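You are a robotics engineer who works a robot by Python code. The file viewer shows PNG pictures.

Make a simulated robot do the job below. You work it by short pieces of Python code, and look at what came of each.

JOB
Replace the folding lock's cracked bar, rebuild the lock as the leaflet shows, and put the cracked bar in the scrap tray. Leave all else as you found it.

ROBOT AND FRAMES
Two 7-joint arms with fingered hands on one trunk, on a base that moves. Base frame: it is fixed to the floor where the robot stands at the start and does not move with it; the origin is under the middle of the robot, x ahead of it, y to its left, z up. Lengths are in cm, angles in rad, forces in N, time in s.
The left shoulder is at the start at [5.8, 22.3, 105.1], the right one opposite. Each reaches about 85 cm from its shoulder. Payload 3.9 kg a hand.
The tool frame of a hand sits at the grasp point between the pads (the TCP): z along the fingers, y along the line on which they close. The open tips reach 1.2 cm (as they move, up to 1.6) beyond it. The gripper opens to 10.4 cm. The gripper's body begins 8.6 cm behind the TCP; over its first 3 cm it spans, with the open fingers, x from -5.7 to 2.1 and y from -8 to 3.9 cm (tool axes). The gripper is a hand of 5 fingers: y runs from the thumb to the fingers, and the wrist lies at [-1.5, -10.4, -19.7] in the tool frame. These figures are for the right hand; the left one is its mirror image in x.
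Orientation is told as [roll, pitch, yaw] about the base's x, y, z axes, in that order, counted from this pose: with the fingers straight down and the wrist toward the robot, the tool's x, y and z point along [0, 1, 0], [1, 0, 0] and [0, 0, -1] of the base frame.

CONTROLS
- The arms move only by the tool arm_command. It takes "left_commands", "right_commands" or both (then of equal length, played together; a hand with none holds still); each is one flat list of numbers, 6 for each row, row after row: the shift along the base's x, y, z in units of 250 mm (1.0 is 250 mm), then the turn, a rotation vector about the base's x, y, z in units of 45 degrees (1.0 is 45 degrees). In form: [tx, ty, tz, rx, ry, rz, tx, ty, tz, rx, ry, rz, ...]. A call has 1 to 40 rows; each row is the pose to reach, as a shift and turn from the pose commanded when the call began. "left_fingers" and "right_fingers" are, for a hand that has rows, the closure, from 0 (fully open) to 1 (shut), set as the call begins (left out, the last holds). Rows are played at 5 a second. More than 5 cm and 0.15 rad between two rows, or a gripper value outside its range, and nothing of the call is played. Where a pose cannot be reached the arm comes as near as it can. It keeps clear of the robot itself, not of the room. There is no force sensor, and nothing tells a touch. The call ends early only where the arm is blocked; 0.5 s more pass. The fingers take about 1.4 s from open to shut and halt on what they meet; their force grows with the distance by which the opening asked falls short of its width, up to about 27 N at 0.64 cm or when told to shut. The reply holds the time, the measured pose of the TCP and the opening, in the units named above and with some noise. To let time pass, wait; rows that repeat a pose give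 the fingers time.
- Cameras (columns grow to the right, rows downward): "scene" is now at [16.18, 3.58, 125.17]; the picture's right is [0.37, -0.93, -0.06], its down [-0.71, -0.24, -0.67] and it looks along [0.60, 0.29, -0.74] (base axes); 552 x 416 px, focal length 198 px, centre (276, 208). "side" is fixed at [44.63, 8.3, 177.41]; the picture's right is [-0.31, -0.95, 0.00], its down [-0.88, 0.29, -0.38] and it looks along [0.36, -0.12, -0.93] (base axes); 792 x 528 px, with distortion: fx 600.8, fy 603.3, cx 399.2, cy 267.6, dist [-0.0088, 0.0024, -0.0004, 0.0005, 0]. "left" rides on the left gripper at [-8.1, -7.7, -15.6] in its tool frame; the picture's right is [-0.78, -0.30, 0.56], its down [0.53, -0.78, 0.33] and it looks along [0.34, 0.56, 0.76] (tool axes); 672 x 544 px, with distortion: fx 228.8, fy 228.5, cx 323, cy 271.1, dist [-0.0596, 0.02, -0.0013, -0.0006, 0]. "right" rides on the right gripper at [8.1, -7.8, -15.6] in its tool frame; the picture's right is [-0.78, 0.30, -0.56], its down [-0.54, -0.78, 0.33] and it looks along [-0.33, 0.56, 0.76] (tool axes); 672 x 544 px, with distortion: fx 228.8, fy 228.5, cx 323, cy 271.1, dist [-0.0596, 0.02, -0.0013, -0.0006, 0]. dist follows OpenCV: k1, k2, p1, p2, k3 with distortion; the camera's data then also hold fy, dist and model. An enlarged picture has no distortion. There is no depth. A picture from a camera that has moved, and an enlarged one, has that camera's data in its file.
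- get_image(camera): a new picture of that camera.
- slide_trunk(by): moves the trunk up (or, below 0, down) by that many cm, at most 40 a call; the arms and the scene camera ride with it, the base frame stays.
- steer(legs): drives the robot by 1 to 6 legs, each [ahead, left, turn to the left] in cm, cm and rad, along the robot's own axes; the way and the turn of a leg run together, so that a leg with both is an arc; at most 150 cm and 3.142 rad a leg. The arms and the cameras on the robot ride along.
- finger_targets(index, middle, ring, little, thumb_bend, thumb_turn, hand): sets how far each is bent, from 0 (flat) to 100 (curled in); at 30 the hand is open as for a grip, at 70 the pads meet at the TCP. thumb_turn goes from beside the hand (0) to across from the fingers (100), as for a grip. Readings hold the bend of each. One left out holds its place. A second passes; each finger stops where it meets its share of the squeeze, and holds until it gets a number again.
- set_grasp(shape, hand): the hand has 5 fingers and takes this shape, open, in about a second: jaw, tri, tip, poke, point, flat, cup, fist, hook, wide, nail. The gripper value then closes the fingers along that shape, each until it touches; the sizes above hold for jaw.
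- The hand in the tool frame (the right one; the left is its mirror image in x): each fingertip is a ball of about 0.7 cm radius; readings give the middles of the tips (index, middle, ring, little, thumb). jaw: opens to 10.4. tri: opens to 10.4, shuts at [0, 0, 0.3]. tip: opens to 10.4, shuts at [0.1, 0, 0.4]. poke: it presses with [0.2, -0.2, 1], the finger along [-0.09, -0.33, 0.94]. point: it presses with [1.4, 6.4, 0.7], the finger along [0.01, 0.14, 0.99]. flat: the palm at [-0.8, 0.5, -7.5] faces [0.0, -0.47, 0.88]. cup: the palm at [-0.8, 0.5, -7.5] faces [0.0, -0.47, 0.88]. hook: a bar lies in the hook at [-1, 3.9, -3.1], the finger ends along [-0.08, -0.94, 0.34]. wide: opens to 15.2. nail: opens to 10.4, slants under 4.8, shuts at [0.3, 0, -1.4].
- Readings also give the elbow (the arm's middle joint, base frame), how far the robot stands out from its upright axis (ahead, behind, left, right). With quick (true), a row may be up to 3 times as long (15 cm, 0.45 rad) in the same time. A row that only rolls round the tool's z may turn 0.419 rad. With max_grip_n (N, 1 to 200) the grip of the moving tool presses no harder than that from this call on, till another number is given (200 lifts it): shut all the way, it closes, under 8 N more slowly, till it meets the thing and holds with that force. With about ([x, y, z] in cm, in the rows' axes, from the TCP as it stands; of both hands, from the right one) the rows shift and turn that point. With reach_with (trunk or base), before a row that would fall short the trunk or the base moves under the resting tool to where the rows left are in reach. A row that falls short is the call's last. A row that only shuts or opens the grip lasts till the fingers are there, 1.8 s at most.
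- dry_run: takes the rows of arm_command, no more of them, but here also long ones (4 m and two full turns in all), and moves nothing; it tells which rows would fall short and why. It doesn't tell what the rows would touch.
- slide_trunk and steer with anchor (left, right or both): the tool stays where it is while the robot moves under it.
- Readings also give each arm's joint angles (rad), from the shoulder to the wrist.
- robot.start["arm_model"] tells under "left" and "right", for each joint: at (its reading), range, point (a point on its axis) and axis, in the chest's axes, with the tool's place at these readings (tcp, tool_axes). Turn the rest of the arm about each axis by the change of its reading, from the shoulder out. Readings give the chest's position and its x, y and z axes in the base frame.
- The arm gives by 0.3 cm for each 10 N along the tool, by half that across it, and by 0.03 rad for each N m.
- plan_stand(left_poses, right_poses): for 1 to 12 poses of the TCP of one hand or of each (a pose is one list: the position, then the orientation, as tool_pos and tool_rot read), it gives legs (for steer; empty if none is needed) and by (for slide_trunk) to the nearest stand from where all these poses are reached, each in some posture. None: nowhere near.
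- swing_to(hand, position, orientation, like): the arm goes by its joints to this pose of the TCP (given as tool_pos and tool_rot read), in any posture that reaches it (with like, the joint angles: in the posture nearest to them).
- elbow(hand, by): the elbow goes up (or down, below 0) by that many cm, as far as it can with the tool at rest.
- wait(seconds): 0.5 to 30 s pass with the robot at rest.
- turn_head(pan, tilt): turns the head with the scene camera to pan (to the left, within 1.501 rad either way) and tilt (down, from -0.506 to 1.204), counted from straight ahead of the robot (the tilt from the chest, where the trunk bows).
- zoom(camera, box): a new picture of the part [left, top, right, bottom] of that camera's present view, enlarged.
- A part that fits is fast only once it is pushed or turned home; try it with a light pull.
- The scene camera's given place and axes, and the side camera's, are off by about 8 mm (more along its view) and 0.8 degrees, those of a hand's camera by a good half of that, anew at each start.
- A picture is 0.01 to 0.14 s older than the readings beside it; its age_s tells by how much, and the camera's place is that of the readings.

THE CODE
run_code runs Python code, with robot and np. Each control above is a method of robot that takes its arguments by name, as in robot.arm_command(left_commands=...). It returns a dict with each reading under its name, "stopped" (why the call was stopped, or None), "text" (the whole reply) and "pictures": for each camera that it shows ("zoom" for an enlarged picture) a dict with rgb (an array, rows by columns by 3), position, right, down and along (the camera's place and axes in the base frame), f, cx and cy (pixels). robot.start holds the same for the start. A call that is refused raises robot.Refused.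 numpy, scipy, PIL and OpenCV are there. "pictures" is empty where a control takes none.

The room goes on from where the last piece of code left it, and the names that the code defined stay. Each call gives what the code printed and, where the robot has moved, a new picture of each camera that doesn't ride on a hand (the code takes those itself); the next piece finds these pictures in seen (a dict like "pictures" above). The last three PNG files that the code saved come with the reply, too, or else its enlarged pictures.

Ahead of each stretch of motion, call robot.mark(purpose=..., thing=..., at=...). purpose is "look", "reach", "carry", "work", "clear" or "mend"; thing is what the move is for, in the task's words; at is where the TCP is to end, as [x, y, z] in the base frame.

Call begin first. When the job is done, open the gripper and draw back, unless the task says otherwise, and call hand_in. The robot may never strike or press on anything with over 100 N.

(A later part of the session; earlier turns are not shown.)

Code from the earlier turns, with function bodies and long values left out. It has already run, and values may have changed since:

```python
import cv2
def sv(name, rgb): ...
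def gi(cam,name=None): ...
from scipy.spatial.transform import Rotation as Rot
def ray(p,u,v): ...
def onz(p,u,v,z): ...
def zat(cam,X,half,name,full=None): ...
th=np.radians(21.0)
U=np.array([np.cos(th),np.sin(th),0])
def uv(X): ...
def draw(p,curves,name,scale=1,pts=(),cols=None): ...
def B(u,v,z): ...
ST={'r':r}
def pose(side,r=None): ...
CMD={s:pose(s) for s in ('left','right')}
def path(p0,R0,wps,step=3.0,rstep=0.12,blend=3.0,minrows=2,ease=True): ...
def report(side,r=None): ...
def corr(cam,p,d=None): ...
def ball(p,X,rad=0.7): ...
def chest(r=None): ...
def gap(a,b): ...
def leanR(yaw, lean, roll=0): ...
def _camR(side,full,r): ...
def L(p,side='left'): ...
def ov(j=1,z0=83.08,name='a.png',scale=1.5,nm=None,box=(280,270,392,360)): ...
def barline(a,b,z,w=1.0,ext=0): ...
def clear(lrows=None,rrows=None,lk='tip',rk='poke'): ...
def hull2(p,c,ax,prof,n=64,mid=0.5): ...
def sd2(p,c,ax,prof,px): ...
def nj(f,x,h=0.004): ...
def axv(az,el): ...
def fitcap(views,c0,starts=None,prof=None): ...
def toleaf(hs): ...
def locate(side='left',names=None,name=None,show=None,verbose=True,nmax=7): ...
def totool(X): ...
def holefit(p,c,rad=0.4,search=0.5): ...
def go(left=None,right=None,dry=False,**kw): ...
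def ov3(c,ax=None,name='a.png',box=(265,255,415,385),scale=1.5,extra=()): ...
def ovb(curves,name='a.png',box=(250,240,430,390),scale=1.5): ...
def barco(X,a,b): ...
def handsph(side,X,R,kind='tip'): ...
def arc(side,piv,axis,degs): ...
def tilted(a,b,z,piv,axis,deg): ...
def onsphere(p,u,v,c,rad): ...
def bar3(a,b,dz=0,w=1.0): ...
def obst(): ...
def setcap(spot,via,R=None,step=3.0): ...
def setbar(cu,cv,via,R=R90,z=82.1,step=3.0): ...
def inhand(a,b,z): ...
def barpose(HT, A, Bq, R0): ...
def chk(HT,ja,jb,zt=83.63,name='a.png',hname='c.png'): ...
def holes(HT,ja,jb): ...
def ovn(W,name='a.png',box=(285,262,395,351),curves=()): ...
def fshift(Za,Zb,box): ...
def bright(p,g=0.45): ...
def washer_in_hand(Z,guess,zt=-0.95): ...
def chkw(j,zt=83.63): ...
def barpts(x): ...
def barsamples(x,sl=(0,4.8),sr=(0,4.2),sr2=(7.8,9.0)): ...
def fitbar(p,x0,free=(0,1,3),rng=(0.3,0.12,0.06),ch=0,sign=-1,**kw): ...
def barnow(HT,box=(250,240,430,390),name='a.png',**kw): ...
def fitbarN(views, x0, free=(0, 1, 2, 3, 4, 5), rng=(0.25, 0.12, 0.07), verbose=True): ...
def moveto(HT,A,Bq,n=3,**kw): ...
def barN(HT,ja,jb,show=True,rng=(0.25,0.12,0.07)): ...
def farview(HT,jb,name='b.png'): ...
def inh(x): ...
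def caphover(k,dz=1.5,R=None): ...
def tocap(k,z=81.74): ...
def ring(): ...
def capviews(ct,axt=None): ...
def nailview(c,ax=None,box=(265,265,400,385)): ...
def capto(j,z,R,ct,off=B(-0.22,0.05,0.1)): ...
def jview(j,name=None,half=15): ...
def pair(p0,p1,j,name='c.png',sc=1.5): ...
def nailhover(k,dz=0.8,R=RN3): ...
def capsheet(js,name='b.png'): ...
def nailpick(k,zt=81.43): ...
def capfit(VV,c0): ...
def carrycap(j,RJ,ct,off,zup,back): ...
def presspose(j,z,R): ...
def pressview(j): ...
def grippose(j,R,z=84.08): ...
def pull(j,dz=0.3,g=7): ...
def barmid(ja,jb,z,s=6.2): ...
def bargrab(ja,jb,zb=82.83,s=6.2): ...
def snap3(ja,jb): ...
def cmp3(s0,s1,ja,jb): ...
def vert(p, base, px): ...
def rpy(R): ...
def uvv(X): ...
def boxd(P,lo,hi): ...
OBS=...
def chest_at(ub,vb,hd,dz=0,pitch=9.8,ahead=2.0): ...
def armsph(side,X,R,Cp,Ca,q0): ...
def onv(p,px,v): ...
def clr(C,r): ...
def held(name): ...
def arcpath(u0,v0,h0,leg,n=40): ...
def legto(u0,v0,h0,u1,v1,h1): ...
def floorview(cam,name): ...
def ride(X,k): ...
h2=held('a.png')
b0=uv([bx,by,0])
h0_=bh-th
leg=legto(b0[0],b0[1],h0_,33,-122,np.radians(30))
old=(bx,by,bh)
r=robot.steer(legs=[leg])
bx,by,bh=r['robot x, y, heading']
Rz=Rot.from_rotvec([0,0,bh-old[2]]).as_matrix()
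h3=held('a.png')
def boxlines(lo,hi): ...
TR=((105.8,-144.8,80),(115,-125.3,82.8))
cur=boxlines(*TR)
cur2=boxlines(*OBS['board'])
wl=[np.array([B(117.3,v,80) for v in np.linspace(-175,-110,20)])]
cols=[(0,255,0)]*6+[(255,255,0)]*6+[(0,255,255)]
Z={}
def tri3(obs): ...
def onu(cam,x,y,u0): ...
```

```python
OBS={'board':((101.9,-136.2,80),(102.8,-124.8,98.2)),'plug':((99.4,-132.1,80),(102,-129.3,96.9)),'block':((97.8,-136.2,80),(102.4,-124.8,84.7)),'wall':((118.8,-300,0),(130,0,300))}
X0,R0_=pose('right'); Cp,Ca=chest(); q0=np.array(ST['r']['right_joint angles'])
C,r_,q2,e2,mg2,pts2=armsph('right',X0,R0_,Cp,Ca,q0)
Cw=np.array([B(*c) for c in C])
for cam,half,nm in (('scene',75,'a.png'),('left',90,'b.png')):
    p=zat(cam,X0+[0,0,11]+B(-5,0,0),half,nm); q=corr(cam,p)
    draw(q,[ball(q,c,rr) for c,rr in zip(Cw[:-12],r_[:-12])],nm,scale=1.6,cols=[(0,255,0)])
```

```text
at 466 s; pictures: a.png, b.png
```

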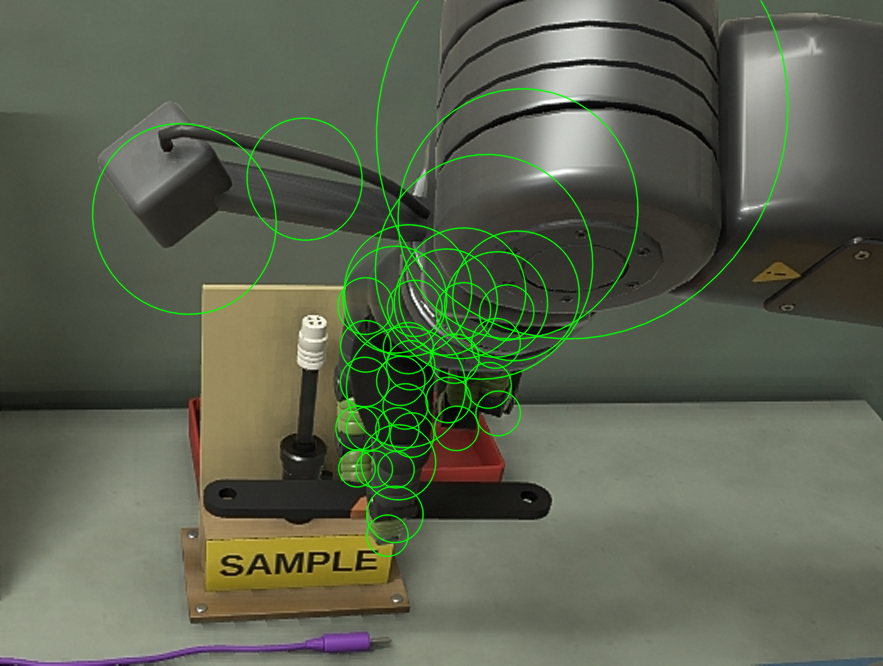

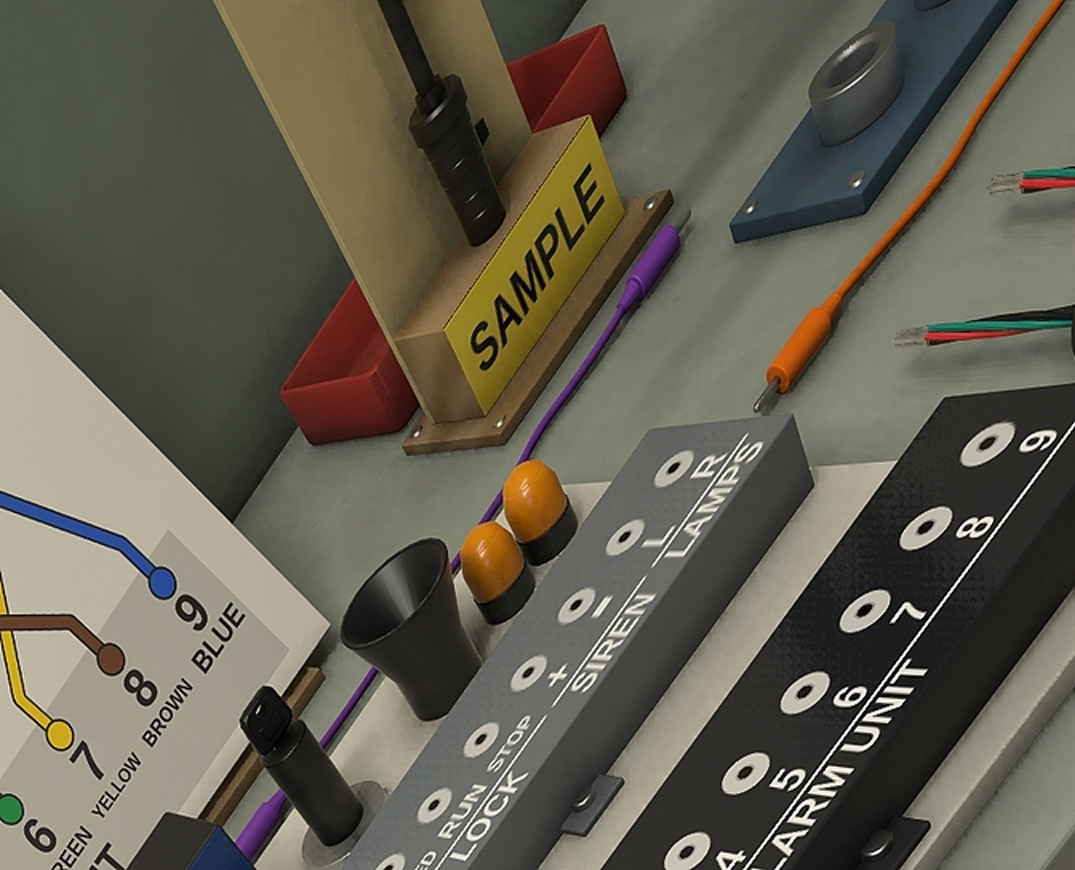

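```python
def arm2(X,R,q0,Cp,Ca):
    C,r,q,e,mg,pts=armsph('right',X,R,Cp,Ca,q0)
    C=C.copy(); r=r.copy(); r[0]=5.6
    C[3]=uv(X+R@np.array([8.5,-8.5,-16.5])); r[3]=2.3
    C[4]=uv(X+R@np.array([5.5,-8.1,-16.2])); r[4]=1.3
    C=np.vstack([C,uv(X+R@np.array([3,-7.7,-15.9]))]); r=np.r_[r,1.3]
    return C,r,q,e,mg,pts
BARL=np.array([[x,y,0.45] for x in np.linspace(-6.6,6.6,9) for y in (0,)])
def barC(X,R): return np.array([uv(p) for p in BARL@R.T+X])
res=[]
for yaw in (-6,-2,2,6):
  for lean in (-15,-19,-23,-27):
    for roll in (0,5,10,15):
      for u0 in (109.3,110.1,110.9):
        R=leanR(yaw,lean,roll); X=B(u0,-136.0,82.0+7.5*np.sin(np.radians(roll))*0.8)
        C,r_,q2,e2,mg2,pts2=arm2(X,R,q0,Cp,Ca); c=clr(C,r_)
        res.append((min(c['board'],c['plug'],c['wall']),yaw,lean,roll,u0,round(e2,3),round(mg2,2),round(c['board'],1),round(c['wall'],1),int(np.argmin(boxd(C,*OBS['board'])-r_)),q2.round(2)))
res.sort(key=lambda t:-t[0])
for x in res[:14]: print(x)
print()
for ro in (0,5): 
    for x in [x for x in res if x[3]==ro][:5]: print(x)
```

```text
(2.9107930620433478, -6, -15, 15, 110.1, np.float64(0.002), np.float64(0.54), 3.2, 2.9, 29, array([ 1.63,  1.08, -1.43,  1.09, -1.66,  1.13, -2.46]))
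(2.8569790711067298, -2, -15, 15, 110.1, np.float64(0.002), np.float64(0.44), 3.2, 2.9, 29, array([ 1.62,  1.07, -1.41,  1.06, -1.63,  1.13, -2.56]))
(2.828604188189212, -2, -23, 15, 109.3, np.float64(0.003), np.float64(0.31), 2.8, 2.8, 29, array([ 1.65,  0.99, -1.41,  0.88, -1.53,  1.27, -2.69]))
(2.8176982436469324, -2, -23, 10, 109.3, np.float64(0.003), np.float64(0.35), 2.8, 2.8, 29, array([ 1.68,  0.96, -1.49,  0.88, -1.58,  1.29, -2.65]))
(2.79567457279486, -6, -23, 10, 109.3, np.float64(0.002), np.float64(0.44), 2.8, 2.8, 29, array([ 1.69,  0.97, -1.5 ,  0.91, -1.6 ,  1.28, -2.56]))
(2.775288924064679, -6, -23, 15, 109.3, np.float64(0.002), np.float64(0.41), 2.8, 2.9, 29, array([ 1.65,  1.01, -1.43,  0.92, -1.55,  1.26, -2.59]))
(2.7696825684178474, -2, -23, 5, 109.3, np.float64(0.002), np.float64(0.38), 2.8, 2.8, 0, array([ 1.71,  0.93, -1.55,  0.88, -1.63,  1.31, -2.62]))
(2.682816828349122, 2, -19, 15, 109.3, np.float64(0.003), np.float64(0.29), 2.7, 3.0, 29, array([ 1.62,  1.03, -1.39,  0.97, -1.55,  1.21, -2.71]))
(2.668367610087182, 6, -19, 10, 109.3, np.float64(0.003), np.float64(0.24), 2.7, 2.7, 29, array([ 1.66,  1.  , -1.45,  0.95, -1.59,  1.24, -2.76]))
(2.646085688427584, 2, -15, 10, 110.1, np.float64(0.002), np.float64(0.38), 2.7, 2.6, 0, array([ 1.66,  1.03, -1.47,  1.03, -1.65,  1.16, -2.63]))
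(2.644148131332445, 2, -19, 10, 109.3, np.float64(0.003), np.float64(0.33), 2.6, 3.0, 29, array([ 1.67,  1.01, -1.47,  0.98, -1.61,  1.23, -2.67]))
(2.637022357528238, 2, -23, 5, 109.3, np.float64(0.003), np.float64(0.29), 2.8, 2.6, 29, array([ 1.71,  0.92, -1.54,  0.86, -1.61,  1.31, -2.71]))
(2.630752715270171, 2, -15, 15, 110.1, np.float64(0.003), np.float64(0.34), 3.3, 2.6, 29, array([ 1.61,  1.06, -1.39,  1.02, -1.59,  1.14, -2.67]))
(2.6255342542831612, 6, -19, 15, 109.3, np.float64(0.003), np.float64(0.19), 2.8, 2.6, 29, array([ 1.62,  1.01, -1.37,  0.92, -1.53,  1.23, -2.81]))

(2.303361679540245, -6, -27, 0, 109.3, np.float64(0.003), np.float64(0.39), 2.5, 2.3, 44, array([ 1.73,  0.82, -1.61,  0.73, -1.63,  1.39, -2.61]))
(2.2989624454022106, -2, -27, 0, 109.3, np.float64(0.003), np.float64(0.32), 2.5, 2.3, 44, array([ 1.73,  0.82, -1.6 ,  0.72, -1.62,  1.39, -2.69]))
(2.2192158279312393, 6, -23, 0, 109.3, np.float64(0.003), np.float64(0.25), 2.2, 2.4, 0, array([ 1.72,  0.88, -1.59,  0.85, -1.65,  1.32, -2.75]))
(2.180304156613701, 2, -27, 0, 109.3, np.float64(0.004), np.float64(0.24), 2.5, 2.2, 44, array([ 1.73,  0.81, -1.6 ,  0.71, -1.61,  1.38, -2.76]))
(2.1274162203488203, 2, -23, 0, 109.3, np.float64(0.003), np.float64(0.33), 2.1, 2.7, 0, array([ 1.73,  0.89, -1.6 ,  0.86, -1.66,  1.32, -2.67]))
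(2.7696825684178474, -2, -23, 5, 109.3, np.float64(0.002), np.float64(0.38), 2.8, 2.8, 0, array([ 1.71,  0.93, -1.55,  0.88, -1.63,  1.31, -2.62]))
(2.637022357528238, 2, -23, 5, 109.3, np.float64(0.003), np.float64(0.29), 2.8, 2.6, 29, array([ 1.71,  0.92, -1.54,  0.86, -1.61,  1.31, -2.71]))
(2.593012333215693, -6, -23, 5, 109.3, np.float64(0.002), np.float64(0.46), 2.6, 2.8, 0, array([ 1.72,  0.93, -1.56,  0.9 , -1.64,  1.31, -2.54]))
(2.3642370253226375, -6, -27, 5, 109.3, np.float64(0.003), np.float64(0.38), 3.0, 2.4, 29, array([ 1.72,  0.87, -1.56,  0.75, -1.59,  1.37, -2.63]))
(2.3270588428813226, 6, -23, 5, 109.3, np.float64(0.004), np.float64(0.21), 2.9, 2.3, 29, array([ 1.7 ,  0.91, -1.53,  0.83, -1.6 ,  1.31, -2.8 ]))
at 466 s; pictures: none, as the robot has not moved
```

```python
CMD['right']=(CMD['right'][0]+B(0.45,0,0),CMD['right'][1]); CMD['left']=(CMD['left'][0]+B(0.5,0,0),CMD['left'][1])
def evalpath(rows,start=None,show=True):
    X0,R0_=start or CMD['right']; q=np.array(ST['r']['right_joint angles']); Cp,Ca=chest(); worst=9e9
    for i,x in enumerate(rows):
        X=X0+x[:3]; R=Rot.from_rotvec(x[3:]).as_matrix()@R0_
        C,r_,q,e,mg,pts=arm2(X,R,q,Cp,Ca); Bc=barC(X,R)
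        c=clr(C,r_); cb_=clr(Bc,np.full(len(Bc),1.05))
        m=min(c['board'],c['plug'],c['block']); mb=min(cb_['board'],cb_['plug'],cb_['block'])
        if show: print(i,uv(X).round(1),'stand %.1f bar %.1f wall %.1f chart %.0f e %.3f mg %.2f'%(m,mb,c['wall'],c['chart'],e,mg),'elbow',uv(pts[3]).round(0),'low %.1f'%(C[-17:-1,2]-r_[-17:-1]).min())
RT=leanR(0,-19,7)
wpA=[(B(93,-147.5,96.5),leanR(-2,-6,4)),(B(107.5,-148.5,94),leanR(0,-17,7)),(B(109.3,-138.5,88.5),RT)]
rowsA=path(*CMD['right'],wpA,step=1.8,rstep=0.05,blend=5)
evalpath(rowsA); print()
go(right=rowsA,dry=True)
```

```text
0 [  85.9 -132.    97. ] stand 8.9 bar 12.3 wall 27.7 chart 24 e 0.003 mg 0.24 elbow [  72. -162.  110.] low 98.7
1 [  86.4 -133.1   96.9] stand 8.4 bar 11.7 wall 27.2 chart 24 e 0.003 mg 0.25 elbow [  72. -163.  109.] low 98.7
2 [  87.1 -134.7   96.9] stand 7.9 bar 10.9 wall 26.4 chart 25 e 0.003 mg 0.27 elbow [  71. -164.  108.] low 98.8
3 [  87.8 -136.2   96.9] stand 7.8 bar 10.1 wall 25.7 chart 26 e 0.003 mg 0.29 elbow [  70. -165.  107.] low 98.8
4 [  88.6 -137.8   96.8] stand 7.9 bar 9.4 wall 24.9 chart 27 e 0.002 mg 0.32 elbow [  69. -166.  106.] low 98.8
5 [  89.3 -139.4   96.8] stand 8.0 bar 8.8 wall 24.2 chart 28 e 0.002 mg 0.34 elbow [  68. -167.  106.] low 98.8
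6 [  90.  -141.    96.7] stand 7.9 bar 8.3 wall 23.4 chart 29 e 0.002 mg 0.38 elbow [  67. -167.  106.] low 98.8
7 [  90.7 -142.5   96.7] stand 8.2 bar 8.2 wall 22.7 chart 30 e 0.001 mg 0.43 elbow [  62. -167.  118.] low 98.7
8 [  91.5 -144.1   96.6] stand 8.7 bar 8.3 wall 21.9 chart 32 e 0.001 mg 0.48 elbow [  61. -168.  117.] low 98.7
9 [  92.5 -145.5   96.5] stand 9.2 bar 8.5 wall 20.8 chart 33 e 0.001 mg 0.54 elbow [  61. -168.  117.] low 98.7
10 [  93.8 -146.6   96.3] stand 9.7 bar 7.7 wall 19.5 chart 33 e 0.001 mg 0.61 elbow [  62. -168.  116.] low 98.7
11 [  95.3 -147.4   96.1] stand 9.9 bar 6.9 wall 17.9 chart 34 e 0.001 mg 0.64 elbow [  63. -168.  116.] low 98.7
12 [  97.  -147.7   95.8] stand 9.9 bar 5.8 wall 16.2 chart 33 e 0.001 mg 0.58 elbow [  64. -167.  116.] low 98.7
13 [  98.7 -147.9   95.5] stand 10.0 bar 4.9 wall 14.4 chart 33 e 0.001 mg 0.52 elbow [  66. -166.  115.] low 98.7
14 [ 100.4 -148.    95.2] stand 10.1 bar 4.4 wall 12.7 chart 32 e 0.002 mg 0.46 elbow [  67. -165.  115.] low 98.7
15 [ 102.1 -148.1   94.9] stand 10.3 bar 4.3 wall 10.9 chart 31 e 0.002 mg 0.40 elbow [  69. -164.  115.] low 98.7
16 [ 103.8 -148.2   94.6] stand 10.7 bar 4.4 wall 9.2 chart 30 e 0.003 mg 0.32 elbow [  70. -163.  115.] low 98.7
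17 [ 105.4 -147.9   94.1] stand 10.7 bar 4.7 wall 7.5 chart 29 e 0.004 mg 0.26 elbow [  72. -161.  115.] low 98.7
18 [ 106.8 -147.2   93.5] stand 10.0 bar 4.8 wall 6.0 chart 28 e 0.004 mg 0.21 elbow [  73. -159.  115.] low 98.7
19 [ 107.7 -145.9   92.6] stand 9.1 bar 4.7 wall 5.0 chart 26 e 0.005 mg 0.19 elbow [  74. -158.  115.] low 98.7
20 [ 108.2 -144.5   91.8] stand 7.8 bar 4.5 wall 4.5 chart 25 e 0.005 mg 0.20 elbow [  75. -157.  115.] low 98.7
21 [ 108.5 -143.    91. ] stand 6.5 bar 4.5 wall 4.1 chart 23 e 0.005 mg 0.22 elbow [  76. -156.  115.] low 98.7
22 [ 108.8 -141.5   90.2] stand 5.3 bar 4.8 wall 3.8 chart 22 e 0.006 mg 0.24 elbow [  76. -155.  115.] low 98.7
23 [ 109.  -140.    89.3] stand 4.2 bar 5.0 wall 3.5 chart 20 e 0.006 mg 0.26 elbow [  77. -154.  115.] low 98.7
24 [ 109.2 -138.9   88.7] stand 3.6 bar 5.2 wall 3.3 chart 19 e 0.006 mg 0.27 elbow [  77. -153.  115.] low 98.7
25 [ 109.3 -138.5   88.5] stand 3.4 bar 5.3 wall 3.2 chart 18 e 0.006 mg 0.27 elbow [  77. -152.  115.] low 98.7

26 rows: every row is in reach
at 466 s; pictures: scene, side
```

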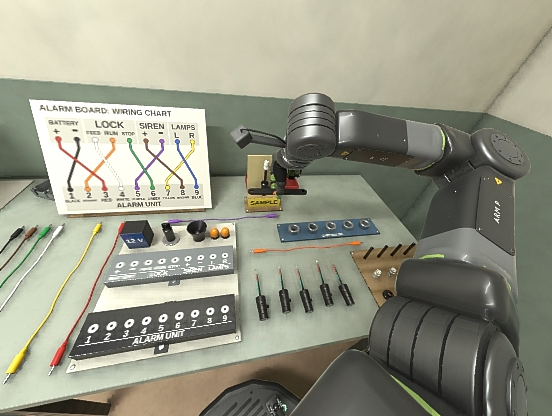

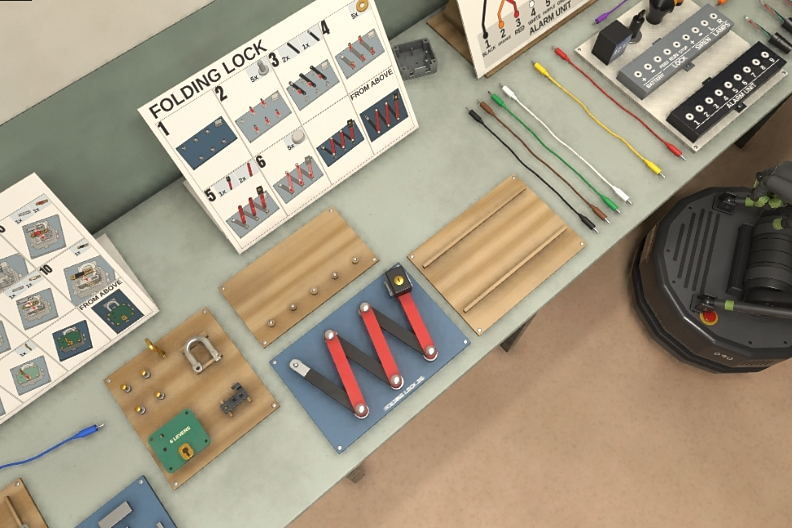

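```python
wpA=[(B(93,-147,96.5),leanR(-2,-6,4)),(B(107.3,-147.5,94),leanR(0,-17,7)),(B(109.1,-138.8,89.3),RT)]
rowsA=path(*CMD['right'],wpA,step=1.8,rstep=0.05,blend=5)
robot.mark(purpose='carry',thing='cracked bar',at=[float(x) for x in B(109.8,-136.3,82.3)])
r=go(right=rowsA)
print(r['right_fingertips'],r['right_joint angles'],uv(r['right_elbow']),r['chest position'])
h4=held('a.png'); sv('a.png',np.hstack([h3,h4]))
TRIM=np.array([B(105.2,-125.1,83.1),B(105.9,-145,83.1),B(115,-144.7,83.1),B(114.2,-125,83.1),B(105.2,-125.1,83.1)])
cur2=boxlines(*OBS['board'])
f=gi('right'); q=corr('right',f); Z['right']=q
draw(q,[TRIM]+[np.linspace(c[i],c[i+1],8) for c in cur2 for i in range(len(c)-1)]+wl,'b.png',scale=1.8,cols=[(0,255,0)]+[(255,255,0)]*12+[(0,255,255)])
p=zat('scene',B(106,-137,93),55,'c.png'); q=corr('scene',p); draw(q,[TRIM]+cur2,'c.png',scale=1.6,cols=[(0,255,0)]+[(255,255,0)]*6)
```

```text
right t 471.9 uvz [ 109.136 -138.747   89.45 ] yaw 2.2 err [0.036 0.053 0.15 ] [-0.003 -0.    -0.002] w 1.96 stop None
[[0.84, 1.51, 0.34], [-0.86, 1.63, 0.28], [-2.6, -0.42, -6.52], [-3.75, -0.59, -7.02], [-0.02, -1.51, 0.17]] [2.1, 1.014, -2.012, 0.995, -1.379, 1.232, -2.658] [  77.643 -154.432  111.08 ] [76.02, -101.72, 105.66]
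at 472 s; pictures: scene, side, a.png, b.png, c.png
```

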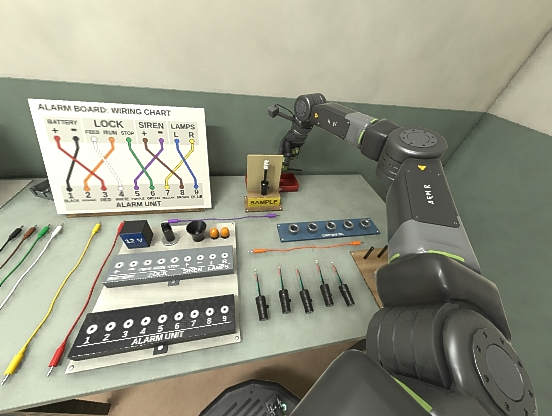

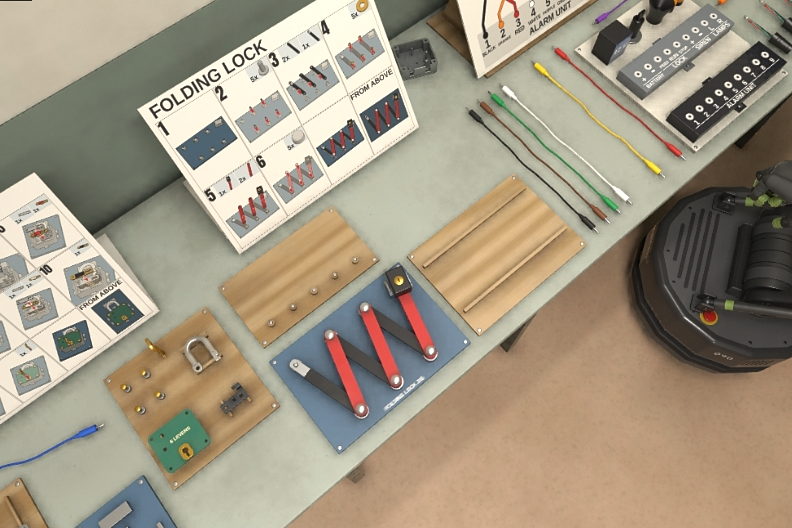

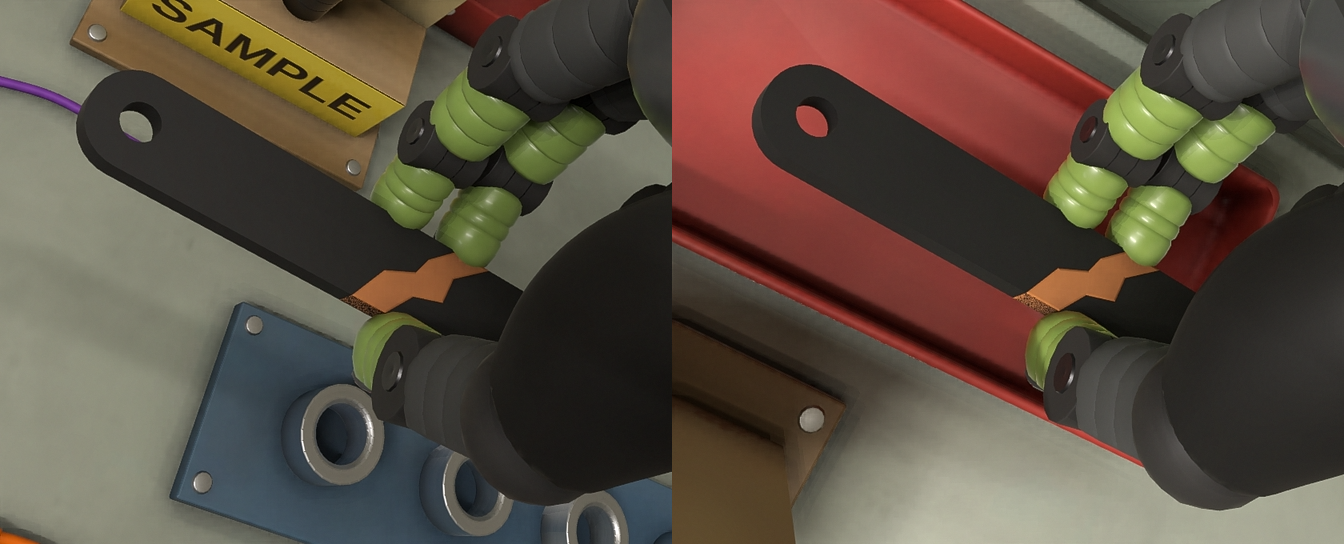

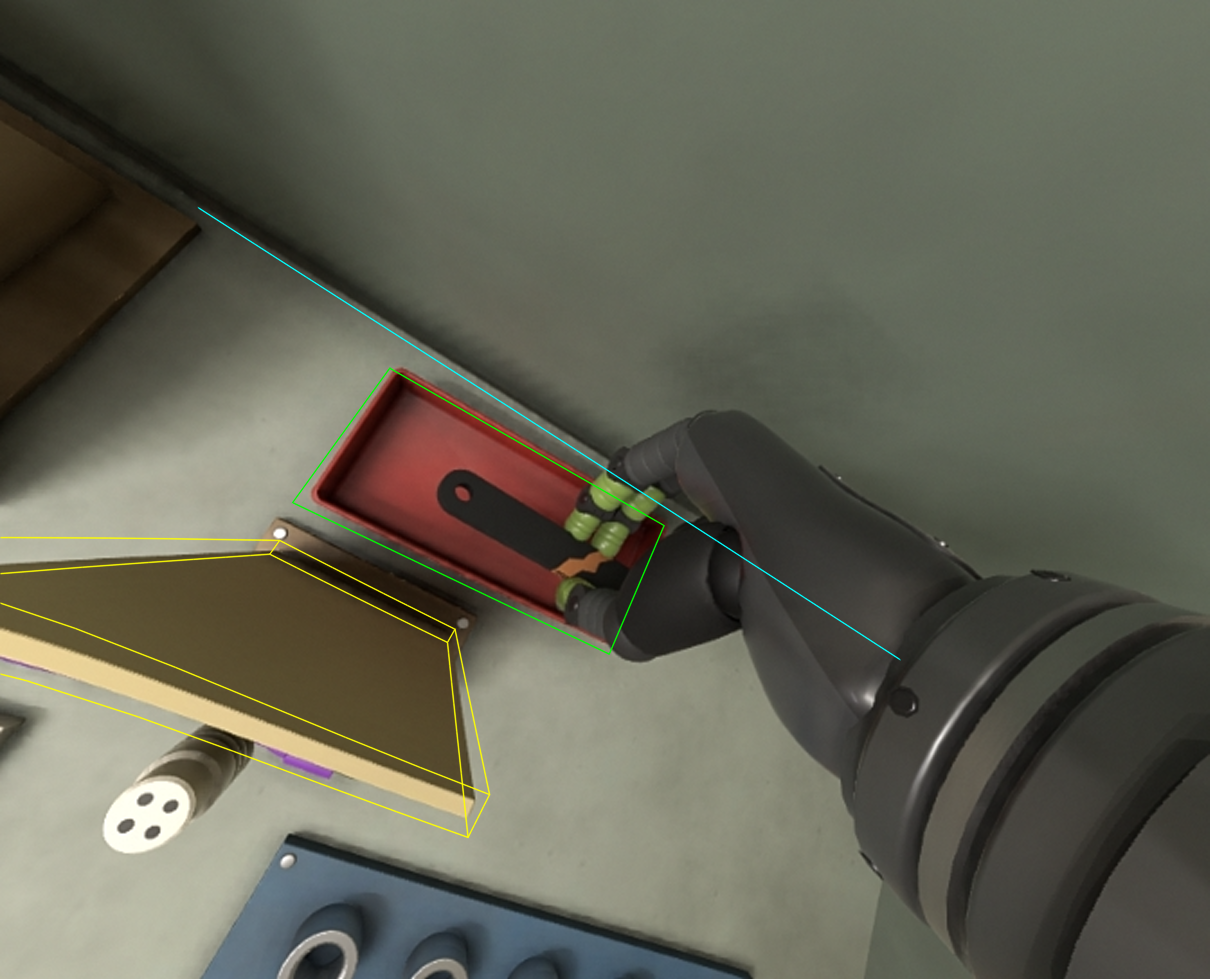

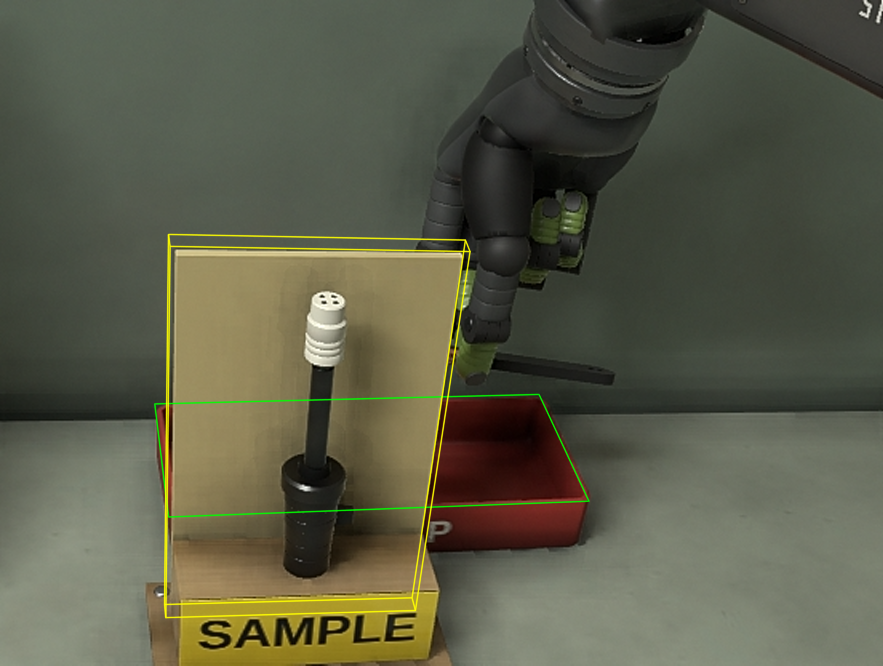

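```python
q=Z['right']
for px in [(312,497),(398,367),(664,524)]: print(uv(onz(q,px[0]/1.8,px[1]/1.8,83.1)))
print('bench back edge',[uv(onz(q,x/1.8,y/1.8,80)) for x,y in [(400,328),(560,432)]])
wpB=[(B(109.7,-136.1,86.5),RT),(B(109.9,-135.9,82.5),RT)]
rowsB=path(*CMD['right'],wpB,step=1.1,blend=2)
evalpath(rowsB)
for x in rowsB[::2]:
    X=CMD['right'][0]+x[:3]; print(uv(X+RT@np.array([-7.5,0,0.75])).round(1),uv(X+RT@np.array([7.6,0,0.75])).round(1))
go(right=rowsB,dry=True)
zat('scene',B(104,-138,105),40,'a.png')
```

```text
[ 105.912 -125.711   83.1  ]
[ 114.524 -125.319   83.1  ]
[ 115.091 -144.645   83.1  ]
bench back edge [array([ 117.842, -123.048,   80.   ]), array([ 117.797, -135.731,   80.   ])]
0 [ 109.1 -138.6   89.1] stand 3.3 bar 5.1 wall 3.4 chart 18 e 0.002 mg 0.35 elbow [  78. -155.  107.] low 98.5
1 [ 109.3 -138.1   88.6] stand 3.2 bar 5.3 wall 3.3 chart 18 e 0.002 mg 0.36 elbow [  78. -154.  107.] low 98.5
2 [ 109.4 -137.5   87.9] stand 3.0 bar 5.4 wall 3.1 chart 17 e 0.002 mg 0.37 elbow [  78. -154.  107.] low 98.5
3 [ 109.5 -136.9   87.2] stand 3.0 bar 5.5 wall 3.0 chart 16 e 0.002 mg 0.38 elbow [  79. -154.  106.] low 98.5
4 [ 109.7 -136.4   86.3] stand 3.0 bar 5.7 wall 2.9 chart 16 e 0.002 mg 0.38 elbow [  79. -153.  106.] low 98.5
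5 [ 109.7 -136.1   85.4] stand 3.1 bar 5.7 wall 2.8 chart 15 e 0.002 mg 0.39 elbow [  79. -153.  106.] low 98.5
6 [ 109.8 -136.    84.4] stand 3.1 bar 5.8 wall 2.7 chart 15 e 0.002 mg 0.39 elbow [  79. -153.  105.] low 98.5
7 [ 109.9 -135.9   83.5] stand 3.2 bar 5.9 wall 2.7 chart 15 e 0.002 mg 0.39 elbow [  79. -153.  105.] low 98.2
8 [ 109.9 -135.9   82.8] stand 2.6 bar 5.9 wall 2.6 chart 15 e 0.002 mg 0.39 elbow [  79. -153.  104.] low 97.9
9 [ 109.9 -135.9   82.5] stand 2.4 bar 5.9 wall 2.6 chart 15 e 0.002 mg 0.39 elbow [  79. -153.  104.] low 97.8
[ 108.9 -146.    87.5] [ 108.9 -131.    89.3]
[ 109.2 -144.8   86.3] [ 109.2 -129.8   88.1]
[ 109.4 -143.8   84.7] [ 109.4 -128.8   86.5]
[ 109.6 -143.4   82.8] [ 109.6 -128.4   84.7]
[ 109.6 -143.3   81.2] [ 109.6 -128.3   83. ]
10 rows: every row is in reach
at 472 s; pictures: scene, side, a.png
```

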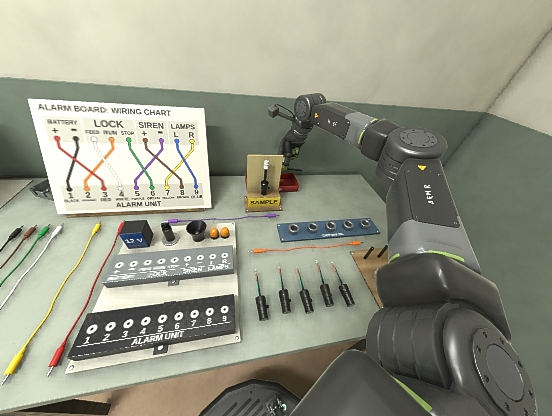

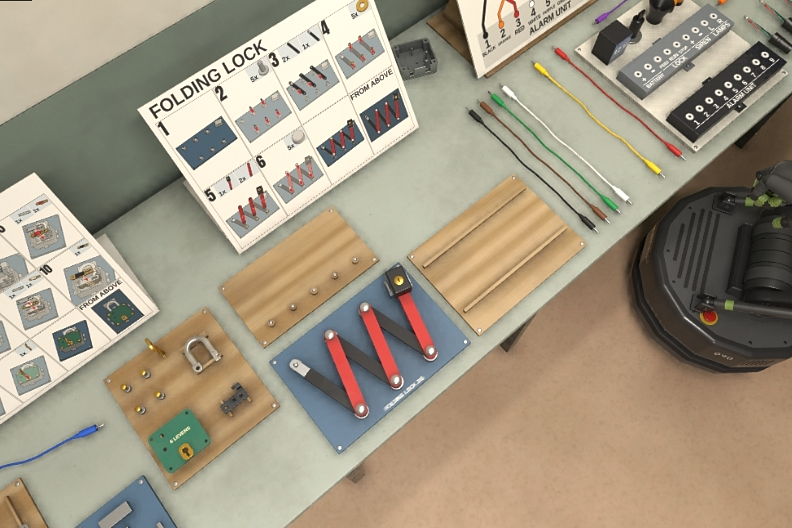

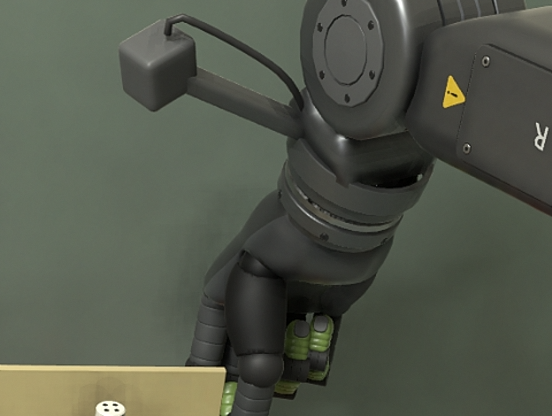

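```python
wpB=[(B(109.8,-136.1,86.5),RT),(B(110.1,-135.9,82.35),RT)]
rowsB=path(*CMD['right'],wpB,step=1.1,blend=2)
r=go(right=rowsB)
print(r['right_fingertips'],uv(r['right_elbow']))
h5=held('a.png'); sv('a.png',np.hstack([h4,h5]))
sv('b.png',cv2.resize(gi('right')['rgb'],None,fx=1.6,fy=1.6,interpolation=cv2.INTER_CUBIC))
zat('scene',B(106,-137,93),50,'c.png')
```

```text
right t 474.5 uvz [ 110.244 -136.001   82.46 ] yaw 2.1 err [ 0.144 -0.101  0.11 ] [-0.001 -0.005 -0.003] w 1.96 stop None
[[0.84, 1.51, 0.34], [-0.86, 1.63, 0.28], [-2.6, -0.42, -6.52], [-3.75, -0.59, -7.02], [-0.02, -1.51, 0.17]] [  79.292 -151.98   108.66 ]
at 475 s; pictures: scene, side, a.png, b.png, c.png
```

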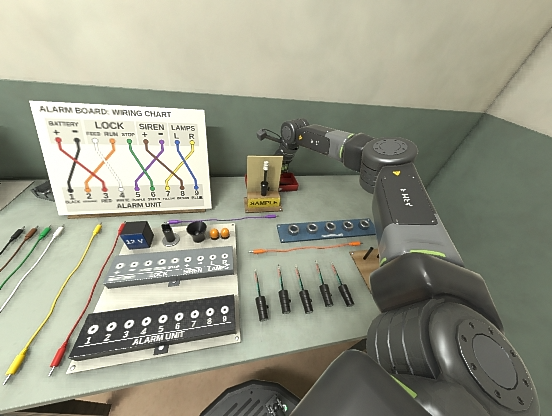

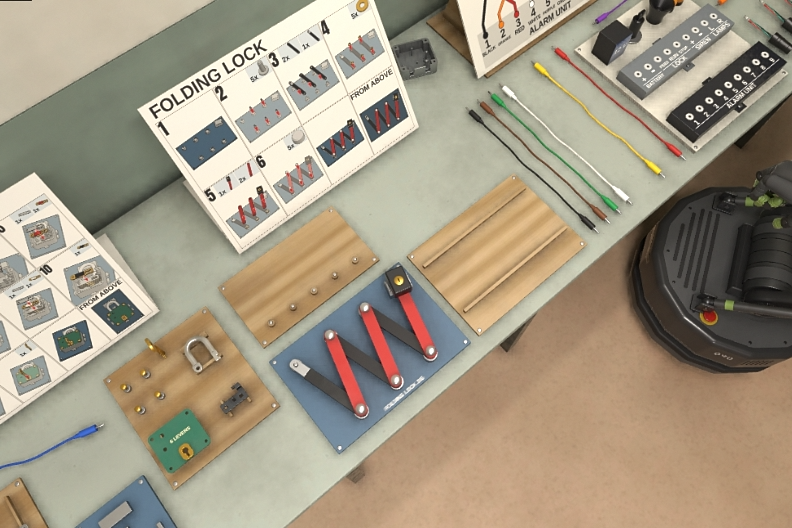

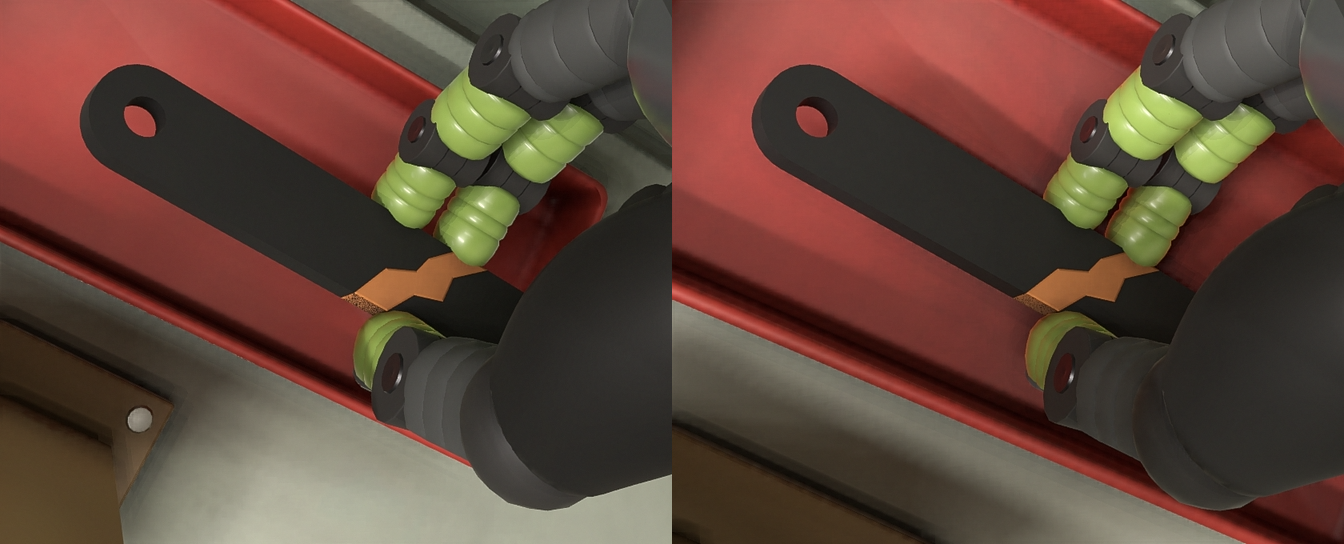

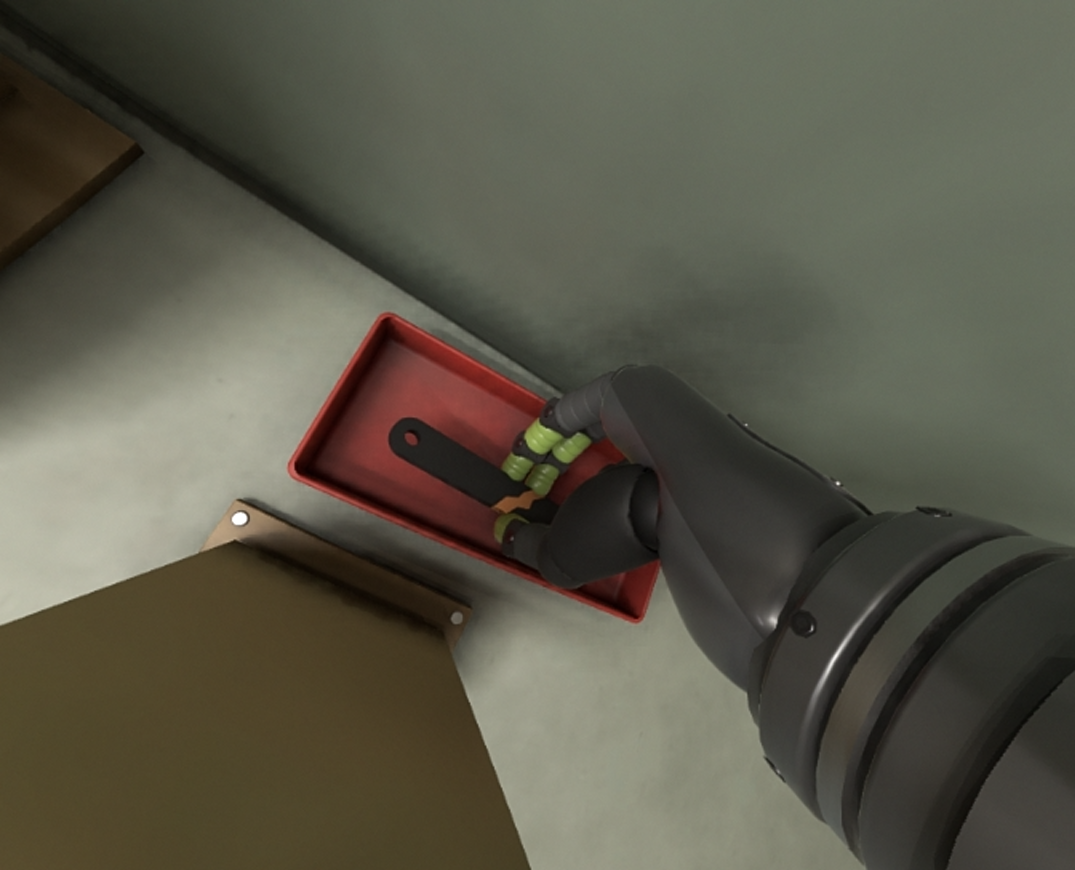

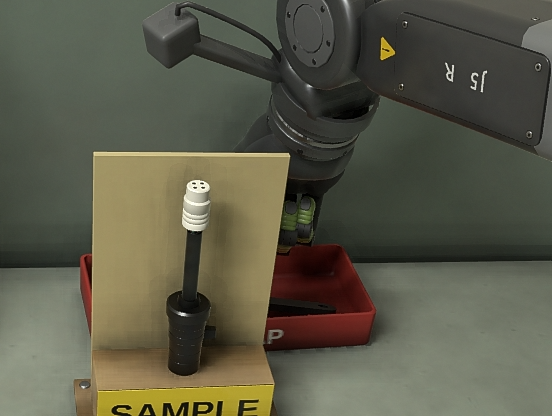

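```python
robot.mark(purpose='clear',thing='cracked bar',at=[float(x) for x in B(108.6,-141,92)])
r=go(right=np.array([[0,0,0,0,0,0.]]),rf=0.73)
hA=held('a.png')
wpC=[(B(109.6,-136.6,87.5),RT),(B(108.4,-140.5,92),leanR(0,-18,7))]
rowsC=path(*CMD['right'],wpC,step=2.0,blend=3)
evalpath(rowsC)
if r['right_grip_width']>2.4:
    r=go(right=rowsC)
hB=held('a.png'); sv('a.png',np.hstack([hA,hB]))
sv('b.png',cv2.resize(gi('right')['rgb'],None,fx=1.6,fy=1.6,interpolation=cv2.INTER_CUBIC))
zat('scene',B(106,-137,88),40,'c.png')
```

```text
right t 475.9 uvz [ 110.229 -135.985   82.44 ] yaw 2.2 err [ 0.129 -0.085  0.09 ] [-0.001 -0.003 -0.003] w 2.45 stop None
0 [ 110.  -136.    82.9] stand 2.8 bar 6.1 wall 2.5 chart 15 e 0.002 mg 0.38 elbow [  79. -153.  105.] low 98.1
1 [ 109.9 -136.2   84.2] stand 3.2 bar 5.9 wall 2.6 chart 15 e 0.002 mg 0.38 elbow [  79. -153.  105.] low 98.7
2 [ 109.7 -136.5   86. ] stand 3.1 bar 5.7 wall 2.8 chart 16 e 0.002 mg 0.38 elbow [  79. -153.  106.] low 98.9
3 [ 109.5 -137.1   87.7] stand 3.0 bar 5.5 wall 3.1 chart 17 e 0.002 mg 0.37 elbow [  78. -154.  107.] low 98.9
4 [ 109.1 -138.1   89.2] stand 3.0 bar 5.1 wall 3.4 chart 18 e 0.002 mg 0.37 elbow [  78. -154.  107.] low 98.9
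5 [ 108.8 -139.3   90.6] stand 3.5 bar 4.8 wall 3.8 chart 20 e 0.002 mg 0.36 elbow [  78. -155.  108.] low 98.9
6 [ 108.5 -140.1   91.6] stand 4.0 bar 4.5 wall 4.1 chart 21 e 0.002 mg 0.35 elbow [  77. -156.  108.] low 98.9
7 [ 108.4 -140.5   92. ] stand 4.2 bar 4.4 wall 4.2 chart 21 e 0.002 mg 0.34 elbow [  77. -156.  108.] low 98.9
right t 478.0 uvz [ 108.37 -140.52   92.06] yaw 2.0 err [-0.03 -0.02  0.06] [-0.001 -0.002 -0.003] w 2.84 stop None
at 478 s; pictures: scene, side, a.png, b.png, c.png
```

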